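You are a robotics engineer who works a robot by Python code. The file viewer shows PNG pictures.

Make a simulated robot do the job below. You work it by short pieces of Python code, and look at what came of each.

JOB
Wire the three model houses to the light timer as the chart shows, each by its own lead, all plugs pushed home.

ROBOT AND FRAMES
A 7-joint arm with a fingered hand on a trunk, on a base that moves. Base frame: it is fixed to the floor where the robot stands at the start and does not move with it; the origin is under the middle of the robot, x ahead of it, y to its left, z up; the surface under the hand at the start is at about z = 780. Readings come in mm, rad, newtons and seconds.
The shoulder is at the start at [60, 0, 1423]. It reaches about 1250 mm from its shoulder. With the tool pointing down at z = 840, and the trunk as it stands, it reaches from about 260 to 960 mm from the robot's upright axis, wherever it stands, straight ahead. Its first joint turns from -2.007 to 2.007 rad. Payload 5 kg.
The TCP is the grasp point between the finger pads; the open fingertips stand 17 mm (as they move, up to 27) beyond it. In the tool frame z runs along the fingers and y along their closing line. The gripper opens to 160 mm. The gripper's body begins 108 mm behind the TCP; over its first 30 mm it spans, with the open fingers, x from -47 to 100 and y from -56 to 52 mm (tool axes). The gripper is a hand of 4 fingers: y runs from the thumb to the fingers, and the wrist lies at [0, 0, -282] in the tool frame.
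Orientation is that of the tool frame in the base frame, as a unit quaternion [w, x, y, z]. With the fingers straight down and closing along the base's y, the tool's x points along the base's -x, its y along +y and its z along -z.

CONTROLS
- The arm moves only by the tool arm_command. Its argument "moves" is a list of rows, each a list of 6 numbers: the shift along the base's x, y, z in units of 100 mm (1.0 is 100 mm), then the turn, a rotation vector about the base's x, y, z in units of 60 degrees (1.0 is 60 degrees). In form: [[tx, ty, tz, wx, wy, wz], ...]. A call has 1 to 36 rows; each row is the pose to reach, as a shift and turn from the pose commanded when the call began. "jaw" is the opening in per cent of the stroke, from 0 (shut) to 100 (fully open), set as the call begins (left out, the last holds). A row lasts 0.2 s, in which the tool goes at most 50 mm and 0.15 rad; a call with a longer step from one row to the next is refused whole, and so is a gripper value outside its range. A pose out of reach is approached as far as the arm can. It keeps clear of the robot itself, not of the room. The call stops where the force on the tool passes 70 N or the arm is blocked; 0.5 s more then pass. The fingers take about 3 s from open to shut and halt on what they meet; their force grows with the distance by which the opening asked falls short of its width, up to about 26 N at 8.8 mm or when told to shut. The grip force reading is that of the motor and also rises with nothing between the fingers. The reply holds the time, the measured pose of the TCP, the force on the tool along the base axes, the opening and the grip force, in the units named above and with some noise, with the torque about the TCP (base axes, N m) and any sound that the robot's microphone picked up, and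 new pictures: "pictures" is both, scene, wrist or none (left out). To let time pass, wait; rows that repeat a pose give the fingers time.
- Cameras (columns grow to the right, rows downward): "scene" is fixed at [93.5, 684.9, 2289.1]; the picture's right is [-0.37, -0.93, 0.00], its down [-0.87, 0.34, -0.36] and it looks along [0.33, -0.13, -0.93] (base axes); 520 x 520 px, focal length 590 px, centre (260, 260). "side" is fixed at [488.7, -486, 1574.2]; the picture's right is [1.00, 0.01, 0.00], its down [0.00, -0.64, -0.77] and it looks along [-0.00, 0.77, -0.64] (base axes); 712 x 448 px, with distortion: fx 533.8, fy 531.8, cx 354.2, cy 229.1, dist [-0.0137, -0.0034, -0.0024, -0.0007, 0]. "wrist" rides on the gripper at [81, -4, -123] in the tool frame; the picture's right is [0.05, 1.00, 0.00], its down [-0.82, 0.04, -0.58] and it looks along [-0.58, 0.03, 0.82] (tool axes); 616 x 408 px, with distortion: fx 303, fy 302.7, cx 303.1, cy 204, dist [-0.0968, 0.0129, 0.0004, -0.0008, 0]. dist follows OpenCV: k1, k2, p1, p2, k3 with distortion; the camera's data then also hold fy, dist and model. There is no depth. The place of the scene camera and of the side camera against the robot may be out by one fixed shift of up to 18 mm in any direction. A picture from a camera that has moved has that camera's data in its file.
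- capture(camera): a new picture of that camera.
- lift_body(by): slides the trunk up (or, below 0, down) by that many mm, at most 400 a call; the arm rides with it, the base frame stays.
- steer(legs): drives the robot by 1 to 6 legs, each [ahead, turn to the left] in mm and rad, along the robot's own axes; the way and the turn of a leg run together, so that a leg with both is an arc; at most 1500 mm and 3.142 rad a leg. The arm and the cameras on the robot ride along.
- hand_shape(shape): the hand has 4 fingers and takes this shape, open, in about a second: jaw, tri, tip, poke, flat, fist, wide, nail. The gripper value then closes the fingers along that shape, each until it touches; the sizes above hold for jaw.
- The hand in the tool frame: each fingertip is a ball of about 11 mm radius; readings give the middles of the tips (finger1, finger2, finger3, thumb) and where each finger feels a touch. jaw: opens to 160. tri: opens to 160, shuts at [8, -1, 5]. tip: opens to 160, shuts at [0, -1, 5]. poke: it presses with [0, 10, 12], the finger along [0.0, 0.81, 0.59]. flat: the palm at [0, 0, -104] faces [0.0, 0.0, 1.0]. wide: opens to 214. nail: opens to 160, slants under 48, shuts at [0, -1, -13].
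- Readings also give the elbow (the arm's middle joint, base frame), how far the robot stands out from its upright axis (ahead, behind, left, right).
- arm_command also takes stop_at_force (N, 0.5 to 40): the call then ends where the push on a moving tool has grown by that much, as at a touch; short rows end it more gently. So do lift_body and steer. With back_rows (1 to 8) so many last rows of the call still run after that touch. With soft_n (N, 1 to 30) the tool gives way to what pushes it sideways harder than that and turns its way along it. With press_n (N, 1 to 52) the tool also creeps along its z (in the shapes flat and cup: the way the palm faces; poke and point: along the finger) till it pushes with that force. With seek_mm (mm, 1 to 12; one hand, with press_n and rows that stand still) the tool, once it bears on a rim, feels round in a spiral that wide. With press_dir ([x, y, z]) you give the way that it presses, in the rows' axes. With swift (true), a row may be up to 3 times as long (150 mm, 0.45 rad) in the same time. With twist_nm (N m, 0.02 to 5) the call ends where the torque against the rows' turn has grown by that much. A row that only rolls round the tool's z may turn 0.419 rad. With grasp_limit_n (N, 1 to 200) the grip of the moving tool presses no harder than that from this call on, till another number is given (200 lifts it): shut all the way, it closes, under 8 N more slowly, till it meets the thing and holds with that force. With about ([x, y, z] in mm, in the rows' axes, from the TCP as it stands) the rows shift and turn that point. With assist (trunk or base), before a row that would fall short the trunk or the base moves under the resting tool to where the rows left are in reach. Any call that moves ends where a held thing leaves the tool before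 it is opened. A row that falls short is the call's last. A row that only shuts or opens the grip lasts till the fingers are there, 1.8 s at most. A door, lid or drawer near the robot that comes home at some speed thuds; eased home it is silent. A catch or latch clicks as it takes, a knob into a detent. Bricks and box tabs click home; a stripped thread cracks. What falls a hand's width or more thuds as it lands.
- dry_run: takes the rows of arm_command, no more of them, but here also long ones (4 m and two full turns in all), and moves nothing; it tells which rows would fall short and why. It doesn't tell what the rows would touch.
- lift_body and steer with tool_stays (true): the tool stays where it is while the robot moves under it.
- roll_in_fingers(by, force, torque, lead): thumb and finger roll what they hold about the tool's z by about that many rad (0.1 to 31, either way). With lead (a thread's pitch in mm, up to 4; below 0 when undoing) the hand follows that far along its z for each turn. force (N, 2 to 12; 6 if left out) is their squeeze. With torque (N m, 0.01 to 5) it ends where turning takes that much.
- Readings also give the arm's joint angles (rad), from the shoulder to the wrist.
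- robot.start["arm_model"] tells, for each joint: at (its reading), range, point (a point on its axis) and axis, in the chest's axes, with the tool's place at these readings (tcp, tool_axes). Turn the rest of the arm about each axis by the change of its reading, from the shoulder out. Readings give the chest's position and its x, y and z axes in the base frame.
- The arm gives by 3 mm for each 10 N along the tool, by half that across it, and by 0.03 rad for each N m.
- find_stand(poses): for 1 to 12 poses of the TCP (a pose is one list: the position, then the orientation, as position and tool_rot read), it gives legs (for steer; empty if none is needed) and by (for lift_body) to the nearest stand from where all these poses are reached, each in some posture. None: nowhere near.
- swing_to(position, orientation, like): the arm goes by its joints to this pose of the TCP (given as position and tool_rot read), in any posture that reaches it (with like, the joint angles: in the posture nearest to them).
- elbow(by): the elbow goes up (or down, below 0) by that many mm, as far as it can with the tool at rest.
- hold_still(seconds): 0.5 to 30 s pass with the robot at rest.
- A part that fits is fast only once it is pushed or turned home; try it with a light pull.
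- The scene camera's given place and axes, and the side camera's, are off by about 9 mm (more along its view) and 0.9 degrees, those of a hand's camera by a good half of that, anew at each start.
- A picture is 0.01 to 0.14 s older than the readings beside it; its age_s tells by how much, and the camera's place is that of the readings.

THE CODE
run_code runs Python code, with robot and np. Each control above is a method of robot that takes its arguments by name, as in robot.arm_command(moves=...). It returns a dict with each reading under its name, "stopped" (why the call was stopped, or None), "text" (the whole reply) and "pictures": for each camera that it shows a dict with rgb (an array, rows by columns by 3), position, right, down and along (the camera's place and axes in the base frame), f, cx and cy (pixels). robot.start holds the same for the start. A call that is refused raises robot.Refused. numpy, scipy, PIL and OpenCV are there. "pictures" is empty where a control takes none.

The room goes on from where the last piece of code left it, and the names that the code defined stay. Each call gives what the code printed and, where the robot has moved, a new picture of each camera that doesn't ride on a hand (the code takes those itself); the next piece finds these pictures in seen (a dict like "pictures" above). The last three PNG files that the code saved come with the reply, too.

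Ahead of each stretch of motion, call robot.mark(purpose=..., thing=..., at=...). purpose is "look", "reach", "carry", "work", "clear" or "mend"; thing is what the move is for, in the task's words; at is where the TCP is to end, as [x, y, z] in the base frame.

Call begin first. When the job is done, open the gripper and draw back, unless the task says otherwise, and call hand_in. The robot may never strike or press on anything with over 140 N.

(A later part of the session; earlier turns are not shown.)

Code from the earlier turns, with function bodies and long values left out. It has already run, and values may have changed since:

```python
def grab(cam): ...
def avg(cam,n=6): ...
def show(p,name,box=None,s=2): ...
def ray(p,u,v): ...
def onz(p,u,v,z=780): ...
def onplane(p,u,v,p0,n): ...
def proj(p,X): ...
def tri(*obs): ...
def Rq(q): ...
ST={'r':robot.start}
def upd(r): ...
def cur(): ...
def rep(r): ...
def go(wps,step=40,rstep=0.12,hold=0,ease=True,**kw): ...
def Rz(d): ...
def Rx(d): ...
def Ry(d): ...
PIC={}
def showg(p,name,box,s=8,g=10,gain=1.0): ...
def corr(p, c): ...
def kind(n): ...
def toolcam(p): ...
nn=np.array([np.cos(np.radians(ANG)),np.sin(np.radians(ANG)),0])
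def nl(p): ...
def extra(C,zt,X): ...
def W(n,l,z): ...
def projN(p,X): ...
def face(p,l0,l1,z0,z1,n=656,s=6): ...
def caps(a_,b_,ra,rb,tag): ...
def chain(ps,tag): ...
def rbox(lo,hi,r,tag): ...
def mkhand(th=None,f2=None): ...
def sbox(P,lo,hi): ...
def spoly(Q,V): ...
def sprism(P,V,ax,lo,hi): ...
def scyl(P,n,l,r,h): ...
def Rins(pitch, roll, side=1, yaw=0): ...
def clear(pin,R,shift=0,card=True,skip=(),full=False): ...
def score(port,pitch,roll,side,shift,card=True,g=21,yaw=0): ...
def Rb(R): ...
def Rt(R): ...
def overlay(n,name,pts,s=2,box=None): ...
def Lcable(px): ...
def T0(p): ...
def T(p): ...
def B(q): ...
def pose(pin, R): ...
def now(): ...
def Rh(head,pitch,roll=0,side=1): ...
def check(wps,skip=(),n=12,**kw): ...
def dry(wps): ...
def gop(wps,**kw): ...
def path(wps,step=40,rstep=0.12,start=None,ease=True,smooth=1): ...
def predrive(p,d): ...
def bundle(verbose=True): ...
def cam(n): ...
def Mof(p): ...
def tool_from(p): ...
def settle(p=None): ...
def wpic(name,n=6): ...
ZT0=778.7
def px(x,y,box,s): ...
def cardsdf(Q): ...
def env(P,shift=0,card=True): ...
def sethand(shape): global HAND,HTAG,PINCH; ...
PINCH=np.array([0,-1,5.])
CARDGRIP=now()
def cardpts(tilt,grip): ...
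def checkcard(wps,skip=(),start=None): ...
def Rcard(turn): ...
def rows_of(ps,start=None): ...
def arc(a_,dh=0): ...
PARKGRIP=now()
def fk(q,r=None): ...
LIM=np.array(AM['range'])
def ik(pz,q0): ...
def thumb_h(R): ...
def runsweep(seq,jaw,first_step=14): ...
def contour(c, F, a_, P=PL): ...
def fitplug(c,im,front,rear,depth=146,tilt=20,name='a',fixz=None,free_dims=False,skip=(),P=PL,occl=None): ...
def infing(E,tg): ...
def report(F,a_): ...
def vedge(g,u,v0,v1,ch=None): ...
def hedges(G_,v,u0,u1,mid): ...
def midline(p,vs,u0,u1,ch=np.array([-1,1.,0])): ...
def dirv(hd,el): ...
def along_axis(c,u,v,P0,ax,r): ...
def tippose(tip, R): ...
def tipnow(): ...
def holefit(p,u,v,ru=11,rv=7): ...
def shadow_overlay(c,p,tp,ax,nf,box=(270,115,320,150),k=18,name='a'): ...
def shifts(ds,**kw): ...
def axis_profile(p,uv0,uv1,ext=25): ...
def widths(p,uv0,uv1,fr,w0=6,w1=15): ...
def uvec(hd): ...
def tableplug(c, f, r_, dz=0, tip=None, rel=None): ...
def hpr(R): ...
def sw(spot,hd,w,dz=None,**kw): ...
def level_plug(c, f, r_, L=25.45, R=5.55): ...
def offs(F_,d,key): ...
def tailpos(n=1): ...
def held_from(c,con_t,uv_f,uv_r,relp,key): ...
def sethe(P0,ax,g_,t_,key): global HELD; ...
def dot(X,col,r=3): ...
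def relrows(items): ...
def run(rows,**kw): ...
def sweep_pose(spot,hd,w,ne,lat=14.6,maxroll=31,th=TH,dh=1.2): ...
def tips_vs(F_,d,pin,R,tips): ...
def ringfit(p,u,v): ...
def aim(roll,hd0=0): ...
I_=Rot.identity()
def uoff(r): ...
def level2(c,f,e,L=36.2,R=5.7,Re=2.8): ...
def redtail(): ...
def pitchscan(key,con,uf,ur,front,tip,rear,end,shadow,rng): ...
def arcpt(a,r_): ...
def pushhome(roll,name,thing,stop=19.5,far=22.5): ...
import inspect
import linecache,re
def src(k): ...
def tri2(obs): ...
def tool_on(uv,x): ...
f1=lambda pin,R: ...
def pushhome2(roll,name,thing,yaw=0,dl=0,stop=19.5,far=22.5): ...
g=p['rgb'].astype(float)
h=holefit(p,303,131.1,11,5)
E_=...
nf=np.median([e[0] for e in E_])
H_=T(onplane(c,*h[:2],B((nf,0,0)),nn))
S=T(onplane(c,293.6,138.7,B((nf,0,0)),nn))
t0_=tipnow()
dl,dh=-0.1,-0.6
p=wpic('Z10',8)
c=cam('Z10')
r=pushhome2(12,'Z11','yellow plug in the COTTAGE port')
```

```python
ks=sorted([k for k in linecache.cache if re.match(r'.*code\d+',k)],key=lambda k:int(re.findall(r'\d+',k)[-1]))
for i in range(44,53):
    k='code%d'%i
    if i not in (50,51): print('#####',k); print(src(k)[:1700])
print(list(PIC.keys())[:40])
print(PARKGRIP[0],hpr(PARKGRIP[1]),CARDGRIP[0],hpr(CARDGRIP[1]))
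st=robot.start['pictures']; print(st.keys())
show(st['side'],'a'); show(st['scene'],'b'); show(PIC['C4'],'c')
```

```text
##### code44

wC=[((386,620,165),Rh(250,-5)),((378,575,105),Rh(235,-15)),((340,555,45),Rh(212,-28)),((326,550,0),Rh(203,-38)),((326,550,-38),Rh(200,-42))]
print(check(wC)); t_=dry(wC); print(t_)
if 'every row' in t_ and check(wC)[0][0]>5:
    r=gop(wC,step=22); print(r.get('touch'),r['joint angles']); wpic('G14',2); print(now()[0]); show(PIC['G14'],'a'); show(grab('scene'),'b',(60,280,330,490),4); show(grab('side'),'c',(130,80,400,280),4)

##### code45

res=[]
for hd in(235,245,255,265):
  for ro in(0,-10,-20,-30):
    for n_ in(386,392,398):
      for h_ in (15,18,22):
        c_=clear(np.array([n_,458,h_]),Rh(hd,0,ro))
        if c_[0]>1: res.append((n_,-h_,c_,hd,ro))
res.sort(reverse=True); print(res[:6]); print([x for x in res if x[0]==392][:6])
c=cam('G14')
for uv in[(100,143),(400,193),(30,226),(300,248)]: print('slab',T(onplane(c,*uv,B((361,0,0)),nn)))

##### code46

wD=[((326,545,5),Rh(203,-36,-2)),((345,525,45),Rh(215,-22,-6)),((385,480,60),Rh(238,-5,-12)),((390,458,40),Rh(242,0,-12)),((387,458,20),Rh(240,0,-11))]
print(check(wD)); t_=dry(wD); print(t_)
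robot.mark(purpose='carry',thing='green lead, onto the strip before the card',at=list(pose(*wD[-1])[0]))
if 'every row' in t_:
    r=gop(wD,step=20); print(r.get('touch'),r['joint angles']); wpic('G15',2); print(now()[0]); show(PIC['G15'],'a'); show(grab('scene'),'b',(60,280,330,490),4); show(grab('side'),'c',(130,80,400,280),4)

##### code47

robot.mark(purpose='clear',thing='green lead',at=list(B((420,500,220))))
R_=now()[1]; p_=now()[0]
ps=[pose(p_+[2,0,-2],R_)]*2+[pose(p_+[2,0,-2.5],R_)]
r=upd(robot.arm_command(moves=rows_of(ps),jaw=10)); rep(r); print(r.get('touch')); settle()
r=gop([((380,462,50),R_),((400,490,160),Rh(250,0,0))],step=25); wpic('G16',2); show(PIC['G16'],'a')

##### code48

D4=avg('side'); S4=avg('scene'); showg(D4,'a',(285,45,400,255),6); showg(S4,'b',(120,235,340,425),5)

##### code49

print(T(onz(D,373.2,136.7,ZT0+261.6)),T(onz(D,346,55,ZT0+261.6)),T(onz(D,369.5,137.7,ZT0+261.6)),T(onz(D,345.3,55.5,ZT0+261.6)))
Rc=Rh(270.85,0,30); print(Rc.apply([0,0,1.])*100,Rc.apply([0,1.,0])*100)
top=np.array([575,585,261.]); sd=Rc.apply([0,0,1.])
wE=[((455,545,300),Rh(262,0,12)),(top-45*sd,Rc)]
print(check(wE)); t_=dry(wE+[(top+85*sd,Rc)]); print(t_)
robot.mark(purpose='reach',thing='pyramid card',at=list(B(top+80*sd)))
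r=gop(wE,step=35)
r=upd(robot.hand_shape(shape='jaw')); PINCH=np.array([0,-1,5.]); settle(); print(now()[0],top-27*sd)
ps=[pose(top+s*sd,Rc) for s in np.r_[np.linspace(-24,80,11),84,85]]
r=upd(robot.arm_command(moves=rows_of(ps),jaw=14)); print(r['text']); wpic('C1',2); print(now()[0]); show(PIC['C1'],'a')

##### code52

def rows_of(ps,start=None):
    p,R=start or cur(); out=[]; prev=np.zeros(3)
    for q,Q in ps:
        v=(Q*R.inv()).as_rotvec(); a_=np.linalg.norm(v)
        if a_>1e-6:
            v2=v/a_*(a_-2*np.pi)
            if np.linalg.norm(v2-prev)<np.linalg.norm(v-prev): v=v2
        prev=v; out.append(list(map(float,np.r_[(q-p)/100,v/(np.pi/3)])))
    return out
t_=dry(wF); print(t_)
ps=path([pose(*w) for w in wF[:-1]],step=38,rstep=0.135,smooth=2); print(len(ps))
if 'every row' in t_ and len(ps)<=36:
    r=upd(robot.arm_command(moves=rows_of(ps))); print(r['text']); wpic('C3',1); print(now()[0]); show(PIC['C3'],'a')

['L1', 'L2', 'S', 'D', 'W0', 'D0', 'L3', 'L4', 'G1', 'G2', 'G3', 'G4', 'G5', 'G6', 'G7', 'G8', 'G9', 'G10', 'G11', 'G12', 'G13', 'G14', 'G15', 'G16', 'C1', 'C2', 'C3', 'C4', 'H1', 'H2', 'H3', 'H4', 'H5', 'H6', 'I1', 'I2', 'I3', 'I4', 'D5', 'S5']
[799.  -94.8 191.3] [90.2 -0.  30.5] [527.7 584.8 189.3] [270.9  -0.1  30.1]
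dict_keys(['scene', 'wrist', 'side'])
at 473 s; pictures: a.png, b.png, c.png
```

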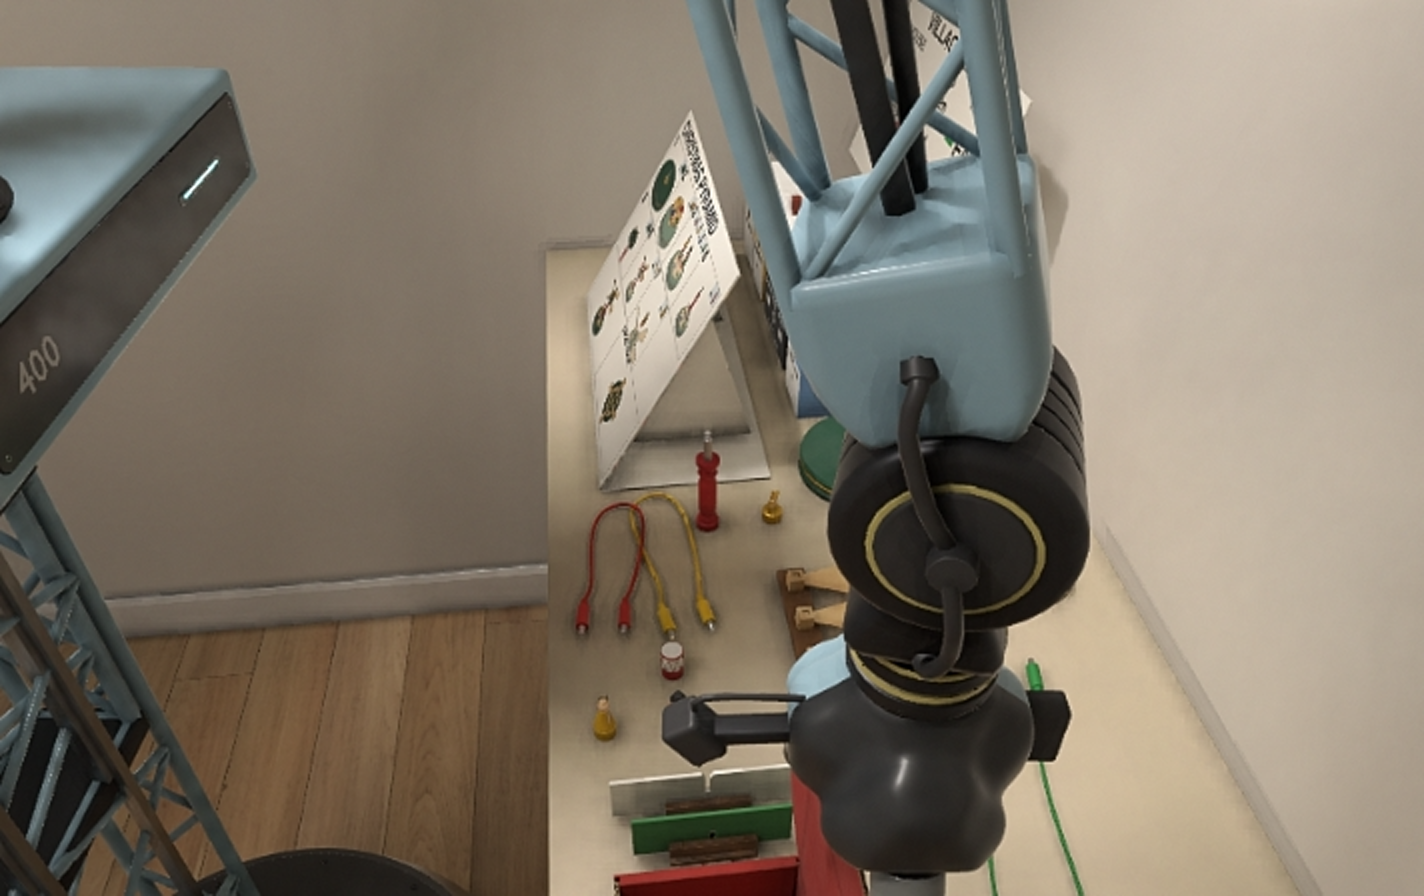

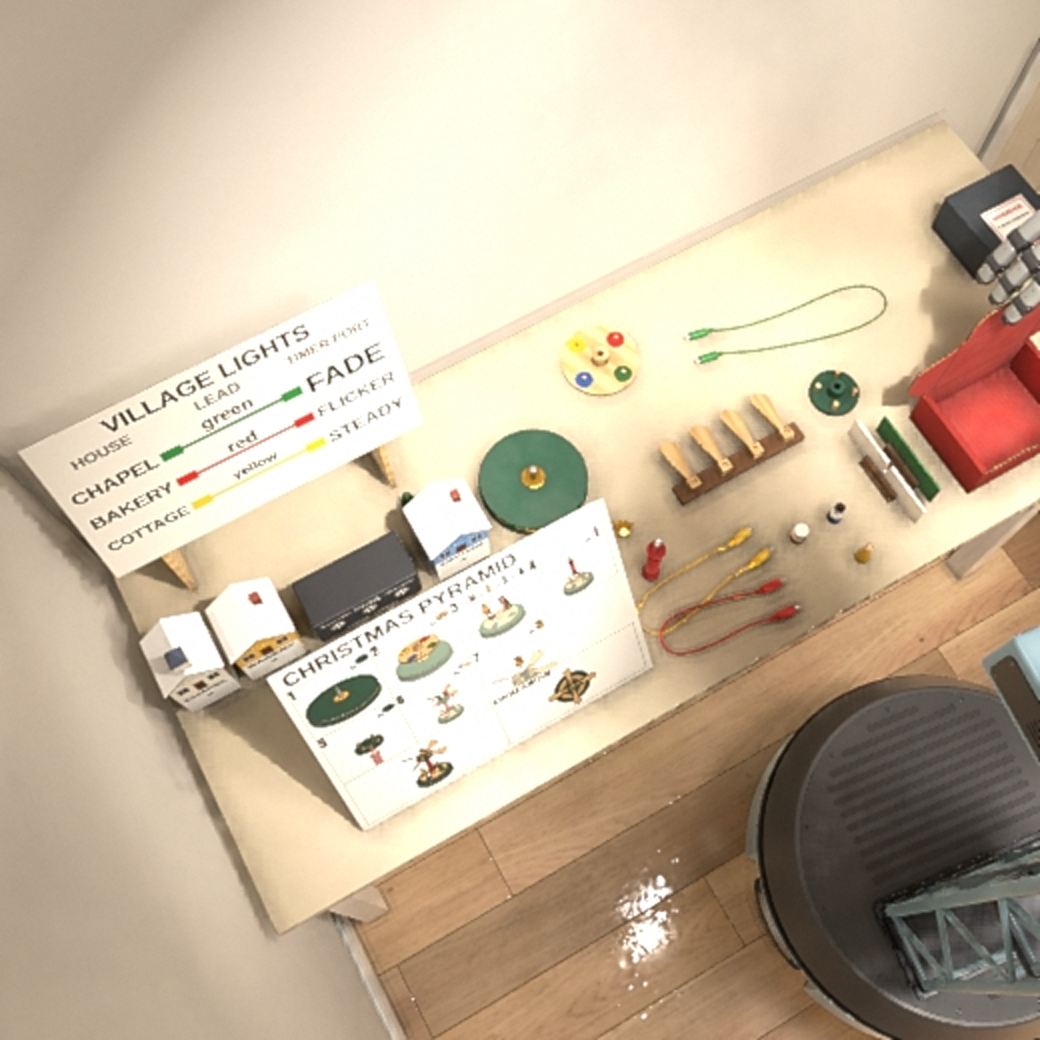

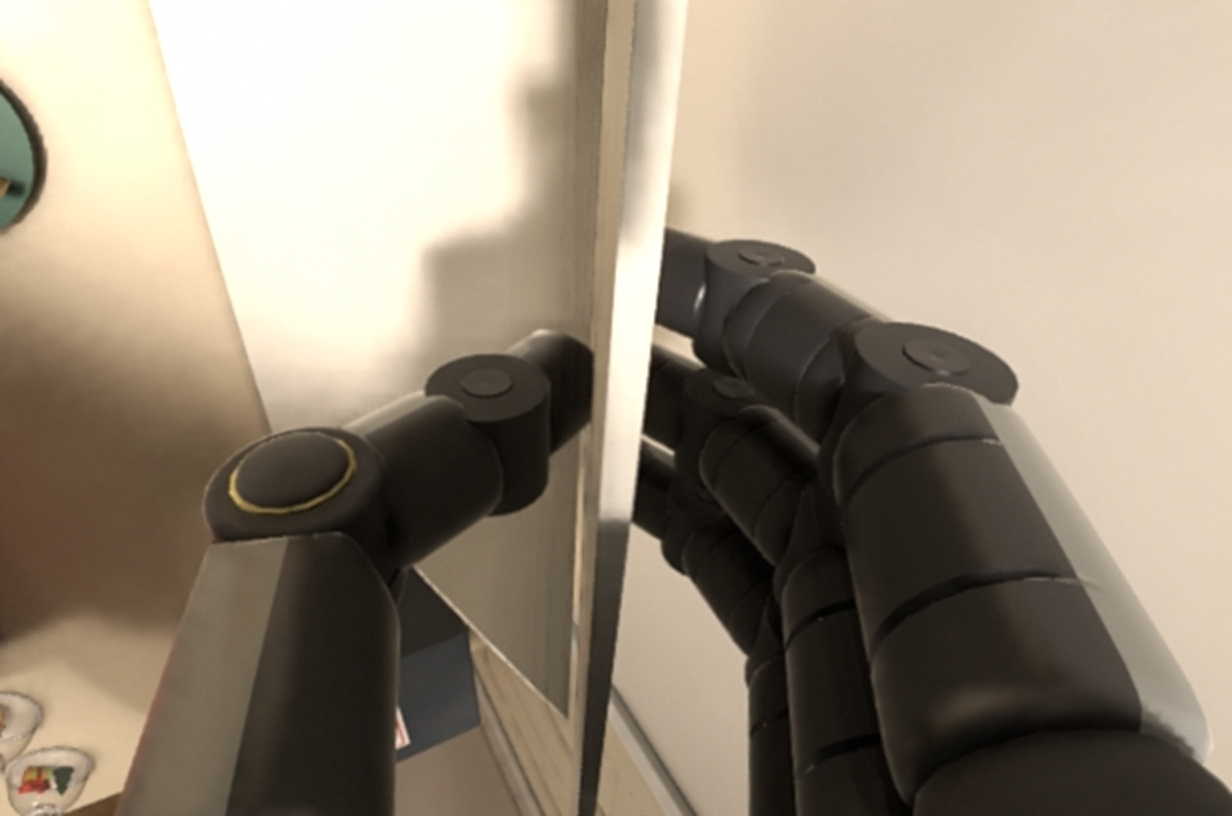

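```python
print(LIM.round(2).tolist(), np.round(ST['r']['joint angles'],2))
PG,RG=PARKGRIP; sd2=RG.apply([0,0,1.])
wA=[((612,519,72),Rh(359,48,10)),((585,500,140),Rh(5,40,8)),((620,330,265),Rh(35,22,15)),((690,70,350),Rh(78,3,28)),(PG-135*sd2,RG),(PG,RG)]
def Rh30(h): return Rh(h,0,30.3)
wB=[((825,-90,265),Rh30(90)),((790,20,335),Rh30(90)),((700,230,385),Rh30(70)),((590,380,400),Rh30(-10)),((490,545,390),Rh30(-78)),((455,585,300),Rh30(-90)),((453,585,210),Rh30(-90)),((491,585,192),Rh30(-90))]
print('short way:',dry(wA)); print(dry(wA+wB))
q=np.array(ST['r']['joint angles'])
for w in wA+wB:
    q,e=ik(pose(*w),q); print(np.round(w[0]),q.round(2).tolist(),round(e,1))
```

```text
[[-1.95, 1.95], [-0.31, 2.71], [-2.57, 2.57], [0.03, 2.57], [-2.86, 2.86], [-2.01, 2.01], [-3.0, 3.0]] [-0.5  1.5  0.1  2.  -2.5  1.2 -1.8]
short way: would fall short: row 4, 5, 6, 7, 8 (row 4: joint 5, 7 at its end (1 is at the shoulder); short by 28.0 mm and 0.122 rad; another posture of the arm reaches the last pose; with assist the robot looks for a place from which the rows are in reach)
fingertips at the last pose, as now bent (base frame): [[882.0, 49.0, 1019.0], [817.0, 10.0, 977.0], [890.0, -11.0, 1019.0], [791.0, 7.0, 964.0]]
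would fall short: row 4, 5, 6, 7, 8, 9, 10, 11, 12 (row 4: joint 5, 7 at its end (1 is at the shoulder); short by 50.0 mm and 0.14 rad; another posture of the arm reaches the last pose; with assist the robot looks for a place from which the rows are in reach)
fingertips at the last pose, as now bent (base frame): [[334.0, 604.0, 1020.0], [400.0, 642.0, 978.0], [327.0, 663.0, 1020.0], [426.0, 645.0, 965.0]]
[612 519  72] [-0.6, 1.38, 0.06, 2.1, -2.46, 1.14, -1.58] 0.0
[585 500 140] [-0.56, 1.18, 0.02, 2.31, -2.64, 1.01, -1.55] 0.0
[620 330 265] [0.25, 0.8, 0.28, 2.43, -2.86, 0.55, -2.59] 0.2
[690  70 350] [-0.16, 0.72, -0.41, 2.24, -2.86, 0.27, -3.0] 129.6
[731. -95. 308.] [-0.13, 1.03, -0.56, 2.01, -2.86, 0.39, -3.0] 213.8
[799. -95. 191.] [-0.06, 1.27, -0.51, 1.74, -2.86, 0.35, -3.0] 192.4
[825 -90 265] [-0.08, 1.14, -0.53, 1.74, -2.86, 0.21, -3.0] 196.2
[790  20 335] [-0.22, 0.92, -0.52, 1.99, -2.86, 0.24, -3.0] 174.7
[700 230 385] [-0.25, 0.57, -0.33, 2.31, -2.86, 0.21, -3.0] 19.6
[590 380 400] [-1.11, 0.86, -0.93, 2.09, -2.86, -0.75, -1.32] 0.1
[490 545 390] [-0.62, 0.67, -0.21, 2.0, -2.86, -1.03, 0.01] 0.0
[455 585 300] [-0.52, 0.8, -0.04, 2.03, -2.77, -0.82, 0.17] 0.0
[453 585 210] [-0.49, 0.97, -0.0, 1.98, -2.75, -0.7, 0.14] 0.0
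[491 585 192] [-0.47, 1.03, -0.01, 1.87, -2.79, -0.75, 0.15] 0.0
at 473 s; pictures: scene, side
```

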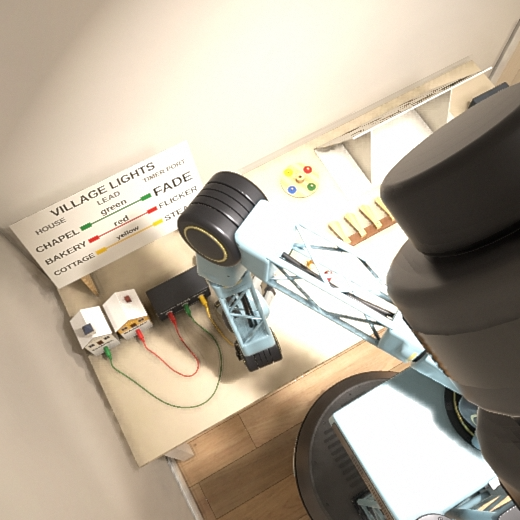

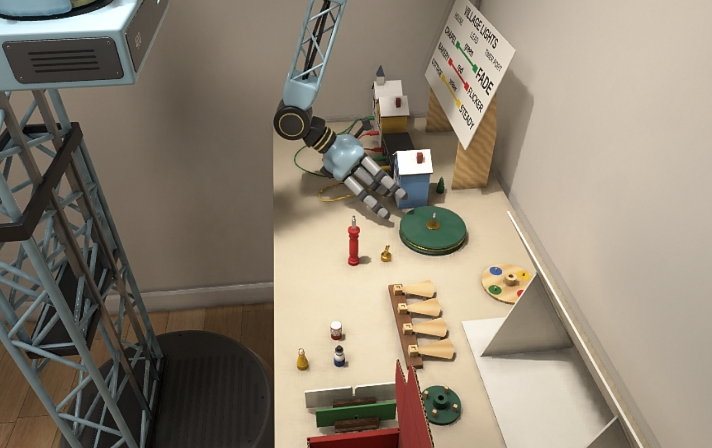

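```python
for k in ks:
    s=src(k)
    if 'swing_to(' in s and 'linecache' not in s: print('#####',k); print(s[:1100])
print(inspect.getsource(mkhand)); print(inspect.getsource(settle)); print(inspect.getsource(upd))
qP,e=ik(pose(PG-135*sd2,RG),np.array([-0.6,1.0,0,2,-0.5,-0.9,-0.5])); print('pre',qP.round(2).tolist(),e)
q=qP
wB=[(PG,RG),((825,-90,265),Rh30(90)),((790,20,335),Rh30(90)),((700,230,385),Rh30(100)),((590,380,400),Rh30(160)),((490,545,390),Rh30(255)),((455,585,300),Rh30(270)),((453,585,210),Rh30(270)),((491,585,192),Rh30(270))]
for w in wB:
    q,e=ik(pose(*w),q); print(np.round(w[0]),[round(float(x),2) for x in q],round(e,1))
```

```text
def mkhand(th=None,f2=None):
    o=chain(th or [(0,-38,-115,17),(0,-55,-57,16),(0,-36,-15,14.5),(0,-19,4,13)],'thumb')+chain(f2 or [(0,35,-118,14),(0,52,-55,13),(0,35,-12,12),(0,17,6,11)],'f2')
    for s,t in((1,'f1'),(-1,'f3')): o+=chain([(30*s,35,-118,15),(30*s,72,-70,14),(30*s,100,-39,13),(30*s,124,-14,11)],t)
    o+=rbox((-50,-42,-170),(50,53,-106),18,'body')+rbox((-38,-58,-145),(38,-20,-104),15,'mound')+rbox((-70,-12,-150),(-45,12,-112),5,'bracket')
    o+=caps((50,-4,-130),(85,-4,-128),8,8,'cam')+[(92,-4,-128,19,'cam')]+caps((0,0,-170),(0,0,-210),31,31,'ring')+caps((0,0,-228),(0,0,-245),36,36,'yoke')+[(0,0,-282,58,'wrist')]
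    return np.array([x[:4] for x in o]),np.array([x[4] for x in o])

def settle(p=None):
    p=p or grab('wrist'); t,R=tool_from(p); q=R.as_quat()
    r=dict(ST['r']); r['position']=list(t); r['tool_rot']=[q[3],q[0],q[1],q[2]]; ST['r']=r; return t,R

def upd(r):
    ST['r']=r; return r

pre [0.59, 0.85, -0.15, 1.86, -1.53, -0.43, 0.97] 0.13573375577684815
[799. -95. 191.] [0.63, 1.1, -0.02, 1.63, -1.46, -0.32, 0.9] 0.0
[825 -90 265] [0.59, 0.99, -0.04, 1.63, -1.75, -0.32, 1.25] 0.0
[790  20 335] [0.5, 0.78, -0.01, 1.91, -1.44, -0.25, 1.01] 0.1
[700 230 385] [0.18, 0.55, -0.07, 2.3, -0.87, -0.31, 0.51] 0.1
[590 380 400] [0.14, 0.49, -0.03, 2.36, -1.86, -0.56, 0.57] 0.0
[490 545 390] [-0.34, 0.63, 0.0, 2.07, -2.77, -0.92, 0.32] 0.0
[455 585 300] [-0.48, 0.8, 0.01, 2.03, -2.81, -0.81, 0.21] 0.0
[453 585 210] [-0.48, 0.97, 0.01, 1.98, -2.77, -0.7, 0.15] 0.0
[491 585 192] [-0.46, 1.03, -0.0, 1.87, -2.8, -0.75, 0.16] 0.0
at 473 s; pictures: none, as the robot has not moved
```

```python
def swingcheck(S0,q1):
    q0,e=ik(pose(*S0),np.array(ST['r']['joint angles'])); print([round(float(x),2) for x in q0],round(e,1))
    for s in np.linspace(0,1,13):
        p_,R_,pts=fk(q0+(q1-q0)*s); pin=T(p_+R_.apply(PINCH)); print(round(s,2),pin.round().tolist(),clear(pin,Rt(R_),card=False),'wrist',T(pts[5]).round().tolist())
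swingcheck(((575,505,190),Rh(345,36,6)),qP)
```

```text
[-0.6, 1.02, 0.07, 2.3, -2.21, 0.78, -1.57] 0.0
0.0 [575.0, 505.0, 190.0] (77.2, 'cot', 'thumb') wrist [418.0, 571.0, 421.0]
0.08 [597.0, 459.0, 185.0] (68.5, 'cot', 'thumb') wrist [463.0, 542.0, 425.0]
0.17 [616.0, 415.0, 182.0] (54.8, 'column', 'curl') wrist [506.0, 506.0, 431.0]
0.25 [633.0, 372.0, 181.0] (38.6, 'column', 'curl') wrist [544.0, 463.0, 438.0]
0.33 [648.0, 329.0, 181.0] (29.8, 'column', 'curl') wrist [578.0, 415.0, 446.0]
0.42 [663.0, 287.0, 184.0] (32.6, 'column', 'curl') wrist [606.0, 361.0, 456.0]
0.5 [678.0, 243.0, 190.0] (58.4, 'column', 'curl') wrist [627.0, 302.0, 467.0]
0.58 [692.0, 197.0, 199.0] (56.7, 'pcard', 'thumb') wrist [642.0, 239.0, 478.0]
0.67 [706.0, 148.0, 212.0] (46.5, 'pcard', 'thumb') wrist [648.0, 173.0, 491.0]
0.75 [719.0, 95.0, 229.0] (13.7, 'pcard', 'f2') wrist [645.0, 106.0, 506.0]
0.83 [728.0, 36.0, 250.0] (-0.2, 'pcard', 'f2') wrist [634.0, 38.0, 521.0]
0.92 [733.0, -27.0, 276.0] (11.1, 'pcard', 'f2') wrist [615.0, -30.0, 538.0]
1.0 [731.0, -95.0, 308.0] (41.3, 'pcard', 'thumb') wrist [586.0, -95.0, 555.0]
at 473 s; pictures: none, as the robot has not moved
```

```python
qP2,e=ik(pose(PG-165*sd2,RG),qP); print([round(float(x),2) for x in qP2],e,PG-165*sd2)
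S0=((560,470,325),Rh(330,26,8)); swingcheck(S0,qP2)
pin,R=now(); wR=[(pin+[-26,4,38],Rh(358,47,11)),((575,505,180),Rh(348,38,9)),S0]; print(check(wR[1:],start=pose(*wR[0])),dry(wR))
```

```text
[0.7, 0.79, -0.03, 1.91, -1.64, -0.36, 1.01] 0.008689691375530592 [715.3 -95.1 333.5]
[-0.5, 0.65, 0.09, 2.35, -1.48, 0.52, -2.2] 0.1
0.0 [560.0, 470.0, 325.0] (192.9, 'cot', 'thumb') wrist [469.0, 563.0, 580.0]
0.08 [590.0, 446.0, 317.0] (183.2, 'cot', 'thumb') wrist [508.0, 528.0, 579.0]
0.17 [620.0, 418.0, 311.0] (179.0, 'column', 'curl') wrist [543.0, 488.0, 578.0]
0.25 [649.0, 384.0, 306.0] (161.8, 'column', 'curl') wrist [575.0, 442.0, 577.0]
0.33 [675.0, 346.0, 303.0] (153.8, 'column', 'curl') wrist [601.0, 392.0, 577.0]
0.42 [699.0, 303.0, 302.0] (158.5, 'column', 'curl') wrist [622.0, 337.0, 576.0]
0.5 [718.0, 255.0, 303.0] (120.2, 'pcard', 'thumb') wrist [636.0, 279.0, 576.0]
0.58 [733.0, 203.0, 304.0] (70.8, 'pcard', 'thumb') wrist [644.0, 218.0, 577.0]
0.67 [743.0, 148.0, 308.0] (36.6, 'pcard', 'thumb') wrist [644.0, 156.0, 577.0]
0.75 [746.0, 89.0, 312.0] (37.4, 'pcard', 'thumb') wrist [637.0, 92.0, 578.0]
0.83 [743.0, 29.0, 318.0] (43.5, 'pcard', 'thumb') wrist [623.0, 28.0, 579.0]
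0.92 [733.0, -33.0, 325.0] (54.1, 'pcard', 'thumb') wrist [601.0, -34.0, 580.0]
1.0 [715.0, -95.0, 333.0] (70.6, 'pcard', 'thumb') wrist [571.0, -95.0, 581.0]
((35.3, 'cot', 'thumb'), [609.0, 522.0, 85.0]) every row is in reach
fingertips at the last pose, as now bent (base frame): [[484.0, 442.0, 1131.0], [490.0, 525.0, 1106.0], [433.0, 460.0, 1104.0], [500.0, 552.0, 1103.0]]
at 473 s; pictures: scene, side
```

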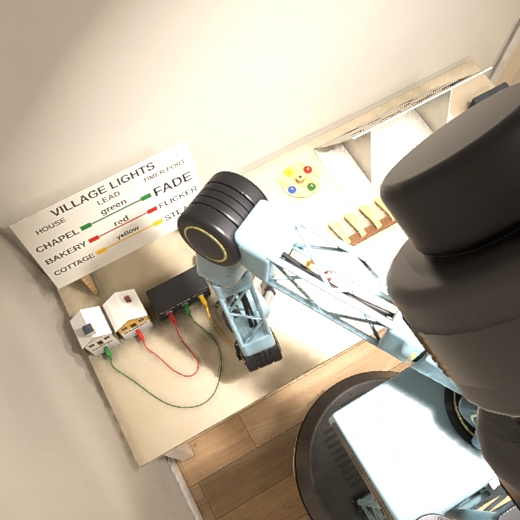

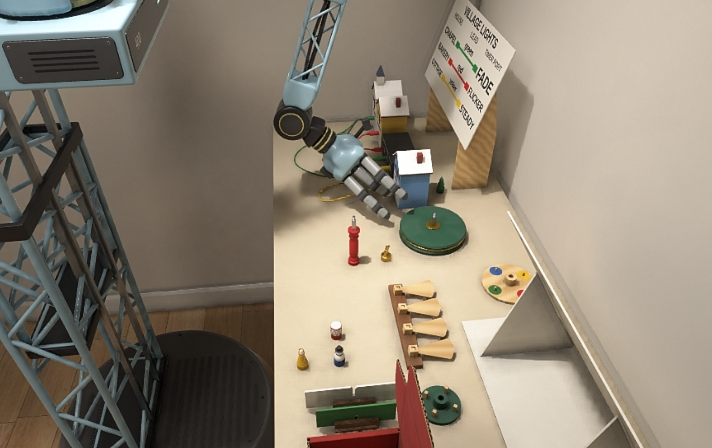

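```python
pin,R=now(); S0=((565,470,335),Rh(316,32,6)); wR=[(pin+[-26,4,38],Rh(358,47,11)),((572,505,185),Rh(342,40,9)),S0]
ck=check(wR[1:],start=pose(*wR[0])); t_=dry(wR); print(ck,t_)
if ck[0][0]>15 and 'every row' in t_:
    robot.mark(purpose='clear',thing='yellow plug in the COTTAGE port',at=[float(v) for v in pose(*wR[0])[0]])
    ps=[pose(pin+[1.2,0,0.2],R)]*2+path([pose(pin+[-5,2,11],R),pose(*wR[0])],step=14,start=cur(),ease=False)
    r=run(rows_of(ps),jaw=13,stop_at_force=12)
    p=wpic('Z12',6); show(p,'w',s=2)
    if not r['stopped']:
        robot.mark(purpose='reach',thing='pyramid card, to put it back',at=[float(v) for v in pose(PG,RG)[0]])
        r=gop(wR[1:],step=38); print(r['joint angles'])
        p=wpic('Z13',6); print(now()[0]); show(p,'a',s=2); swingcheck(now(),qP2)
```

```text
((35.3, 'cot', 'thumb'), [609.0, 522.0, 85.0]) every row is in reach
fingertips at the last pose, as now bent (base frame): [[464.0, 449.0, 1140.0], [491.0, 527.0, 1115.0], [422.0, 477.0, 1108.0], [508.0, 551.0, 1114.0]]
t 475.9 pos [536.8, 598.7, 855.7] F [-0.9, -1.2, -1.3] T [-0.03, -0.01, 0.03] open 20.3 ff 0.0 stop None
  F(n,l,h) [-1.  -1.1 -1.3] None [30.2, 123.6, -13.5] {}
t 478.1 pos [499.5, 540.1, 1118.1] F [0.1, 0.0, -0.3] T [0.0, -0.01, -0.02] open 20.2 ff 0.0 stop None
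  pinch [566.4 470.7 334.9]
[-0.204, 0.735, 0.487, 2.293, -1.461, 0.89, -2.014]
[563.7 470.7 334.8]
[-0.55, 0.67, 0.1, 2.29, -1.33, 0.65, -2.07] 0.0
0.0 [564.0, 471.0, 335.0] (199.8, 'cot', 'thumb') wrist [472.0, 594.0, 577.0]
0.08 [596.0, 447.0, 324.0] (189.6, 'cot', 'thumb') wrist [513.0, 556.0, 576.0]
0.17 [628.0, 418.0, 316.0] (184.6, 'chim', 'thumb') wrist [551.0, 513.0, 576.0]
0.25 [658.0, 384.0, 310.0] (166.3, 'column', 'curl') wrist [583.0, 464.0, 575.0]
0.33 [685.0, 345.0, 306.0] (159.4, 'column', 'curl') wrist [611.0, 411.0, 575.0]
0.42 [709.0, 301.0, 304.0] (155.6, 'chim', 'curl') wrist [632.0, 353.0, 575.0]
0.5 [728.0, 253.0, 303.0] (116.2, 'pcard', 'thumb') wrist [646.0, 292.0, 575.0]
0.58 [743.0, 200.0, 305.0] (66.8, 'pcard', 'thumb') wrist [653.0, 228.0, 576.0]
0.67 [751.0, 144.0, 308.0] (33.7, 'pcard', 'thumb') wrist [652.0, 163.0, 576.0]
0.75 [753.0, 86.0, 312.0] (35.1, 'pcard', 'thumb') wrist [644.0, 97.0, 577.0]
0.83 [748.0, 26.0, 318.0] (41.4, 'pcard', 'thumb') wrist [627.0, 31.0, 578.0]
0.92 [735.0, -35.0, 325.0] (52.8, 'pcard', 'thumb') wrist [602.0, -33.0, 579.0]
1.0 [714.0, -95.0, 333.0] (70.8, 'pcard', 'thumb') wrist [570.0, -96.0, 581.0]
at 478 s; pictures: scene, side, w.png, a.png
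```

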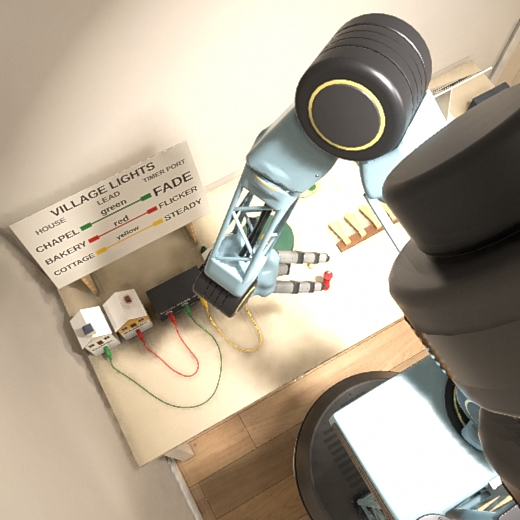

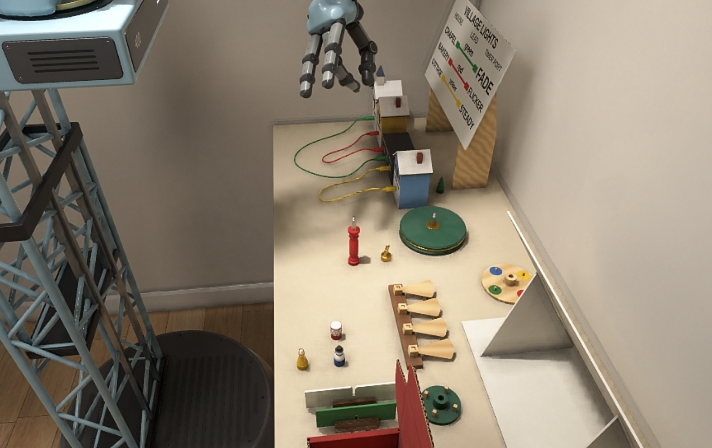

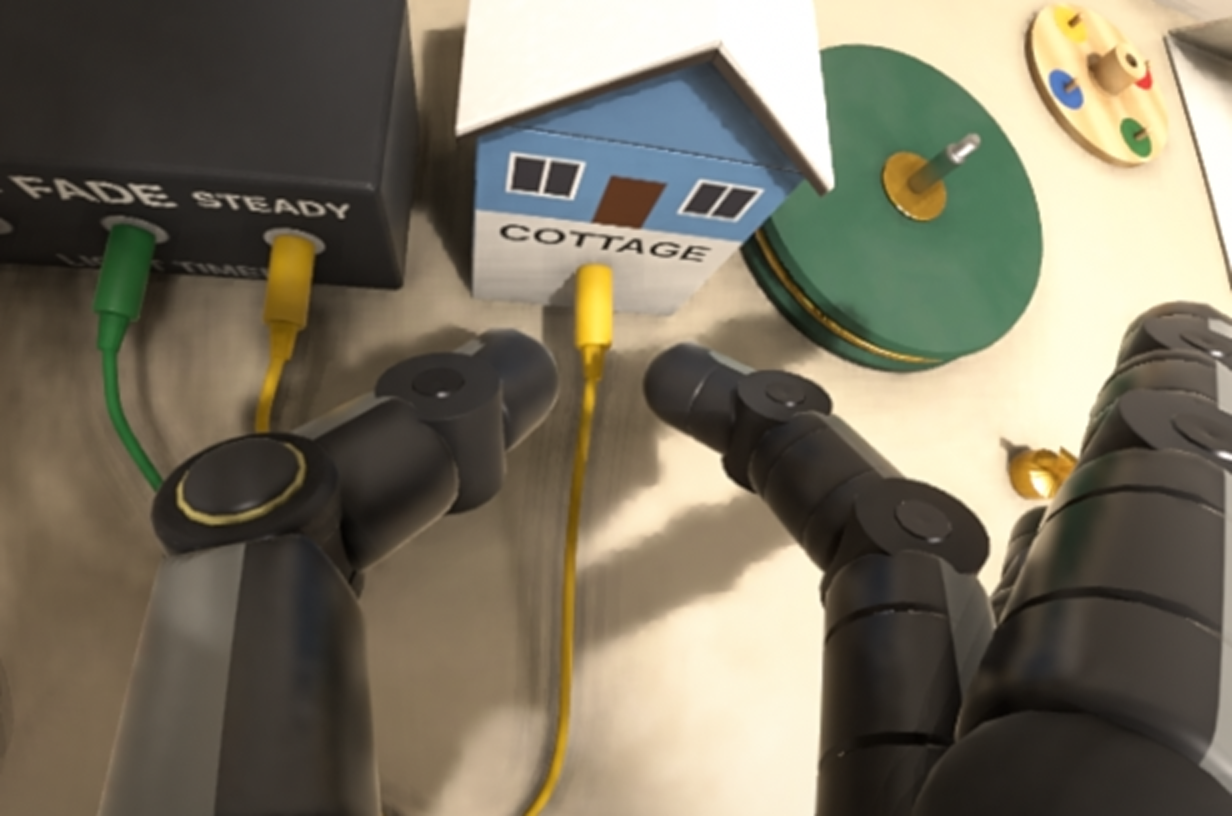

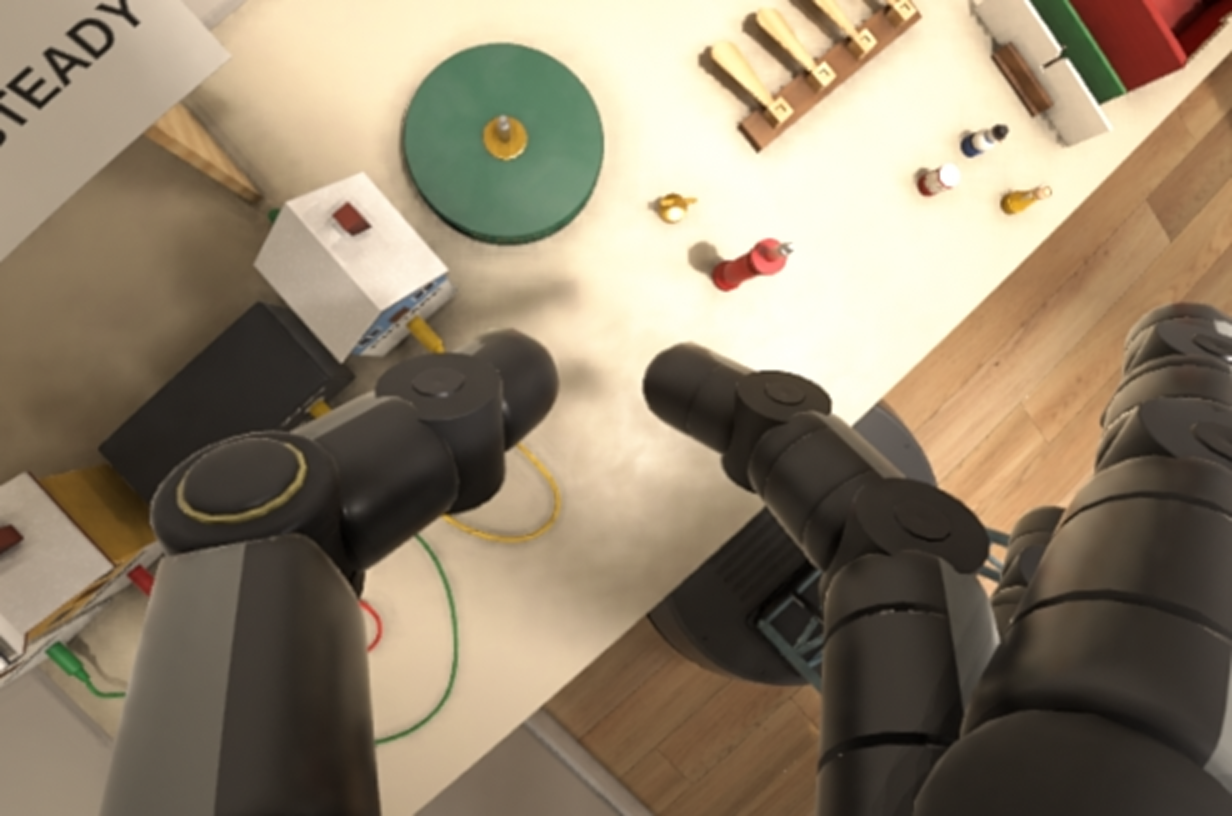

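```python
PIC['Dref']=avg('side',12); showg(PIC['Dref'],'b',(290,105,410,210),s=8,g=10,gain=1.2)
q0=np.array(ST['r']['joint angles']); o=[]
for s in np.linspace(0,1,25):
    p_,R_,pts=fk(q0+(qP2-q0)*s); pin=T(p_+R_.apply(PINCH)); o.append((clear(pin,Rt(R_),card=False),pin.round().tolist()))
print(min(o))
if min(o)[0][0]>25:
    tp,tR=pose(PG-165*sd2,RG); qq=tR.as_quat()
    r=upd(robot.swing_to(position=[float(x) for x in tp],orientation=[float(qq[3]),float(qq[0]),float(qq[1]),float(qq[2])],like=[float(x) for x in qP2])); print(r['text'])
    p=wpic('K1',4); print(now()[0],hpr(now()[1])); show(p,'w',s=2)
```

```text
((25.5, 'pcard', 'thumb'), [744.0, 142.0, 296.0])
time: 484.1
position: [719.3, -3.7, 1117.0]
tool_rot: [0.174, 0.636, 0.725, 0.199]
wrist_force: [-0.3, -0.8, 0.5]
torque: [0.02, -0.01, 0.01]
opening: 20.2
finger_force: 0.0
shape: tip
fingertips: [[29.4, 125.0, -15.5], [-0.1, 21.0, 6.4], [-29.9, 123.6, -15.0], [-0.9, -22.9, 3.6]]
joint angles: [0.679, 0.787, -0.058, 1.908, -1.62, -0.375, 1.002]
elbow: [388.4, 120.5, 1756.4]
trunk travel left (down, up): [-790.0, 200.0]
robot x, y, heading: [-1.3, 313.1, 0.136]
stands out: [783.0, 310.0, 350.0, 480.0]
chest position: [-0.6, 313.0, 1435.2]
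chest axes: [[0.9902, 0.1396, 0.0], [-0.1396, 0.9902, 0.0003], [0.0001, -0.0003, 1.0]]
[716.  -96.2 333.5] [90.3 -0.1 30.6]
at 484 s; pictures: scene, side, b.png, w.png
```

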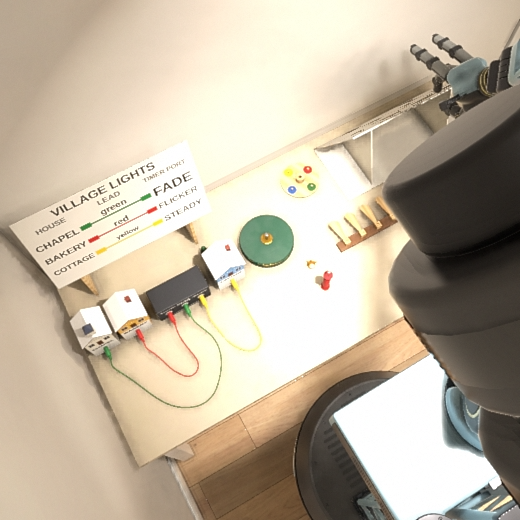

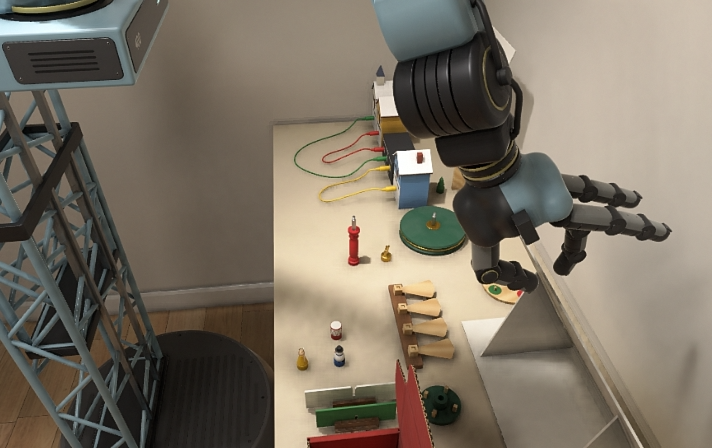

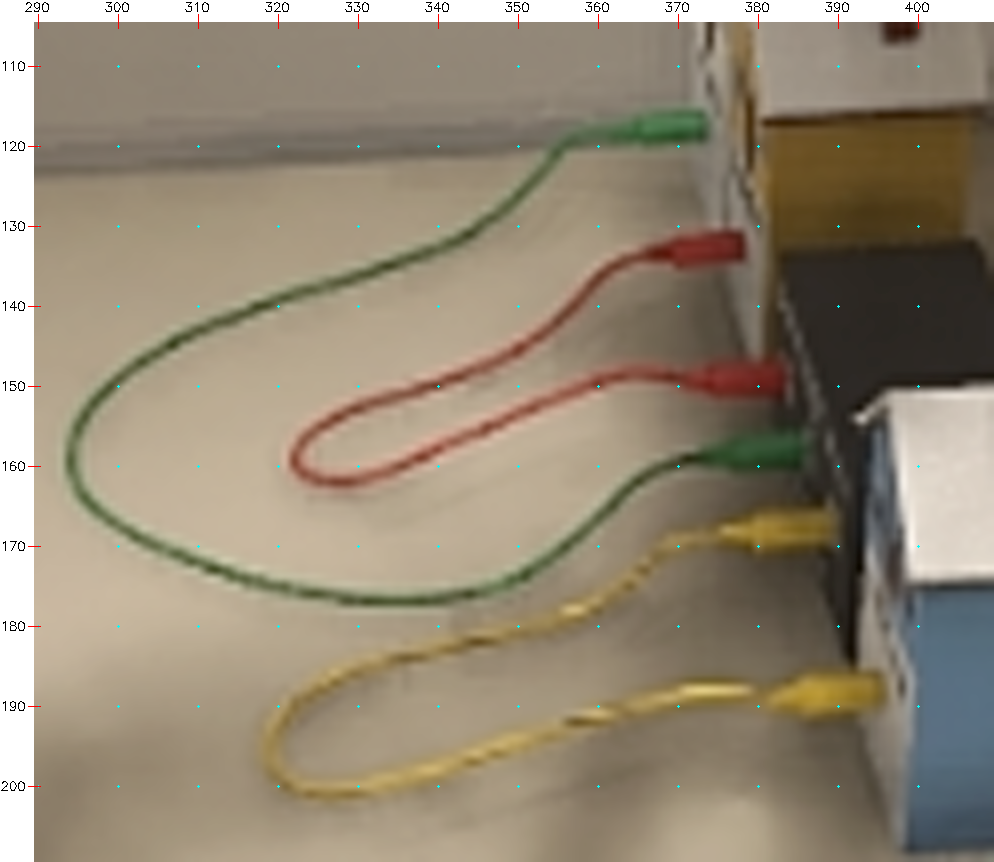

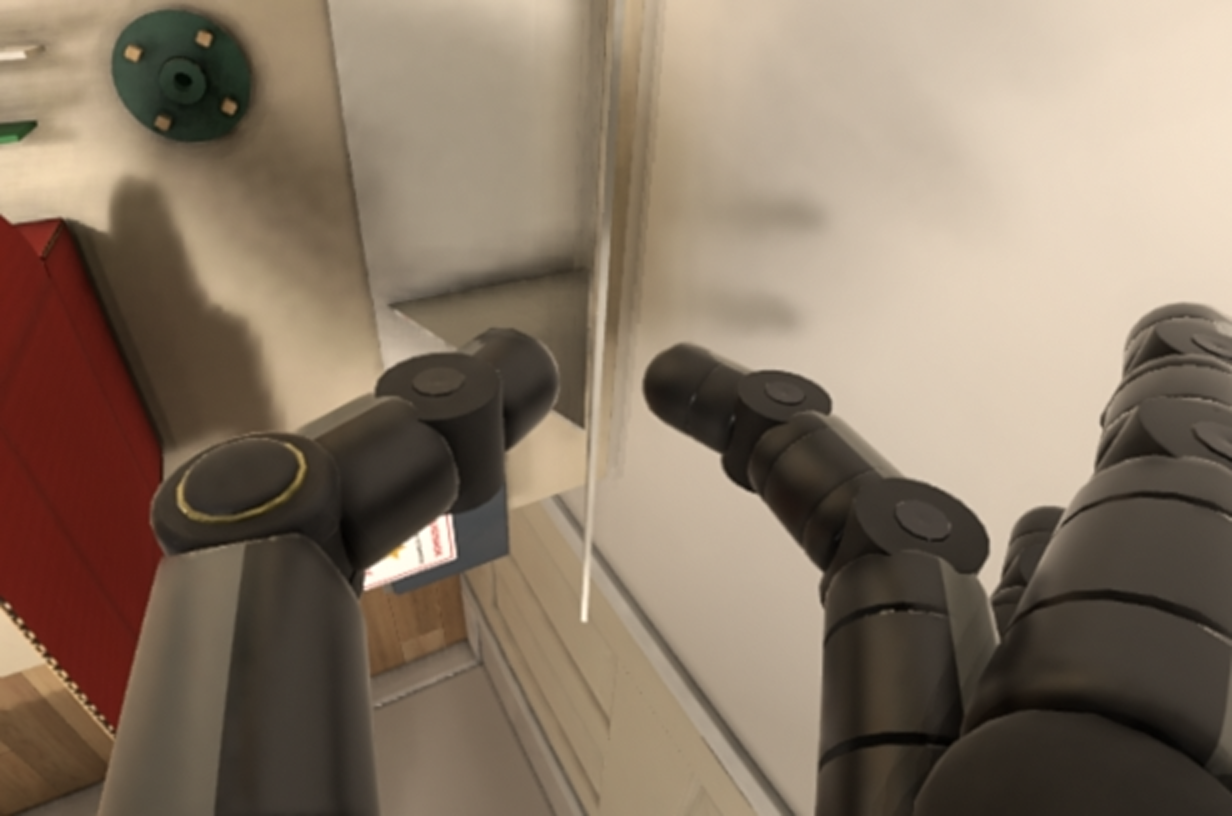

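```python
r=upd(robot.hand_shape(shape='jaw')); PINCH=np.array([0,-1,5.]); settle(); print(now()[0])
ps=[pose(PG-s*sd2,RG) for s in (160,150,137,122,107,92,77,62,47,33,21,11,4,0,0)]
r=run(rows_of(ps),jaw=14,grasp_limit_n=200); print(r['fingertips'])
p=wpic('K2',3); print(now()[0],hpr(now()[1])); show(p,'w',s=2); show(PIC['C1'],'a',s=1)
```

```text
[715.9 -96.  333.6]
t 488.4 pos [802.7, 8.4, 975.0] F [0.1, -0.3, 0.5] T [-0.02, 0.05, 0.03] open 22.9 ff 0.1 stop None
  F(n,l,h) [ 0.1 -0.3  0.5] None [29.9, 20.7, 5.3] {}
[[29.9, 20.7, 5.3], [0.3, 21.4, 5.9], [-30.1, 21.3, 6.3], [0.5, -23.5, 4.2]]
[798.9 -95.9 190.5] [90.2  0.1 30.4]
at 488 s; pictures: scene, side, w.png, a.png
```

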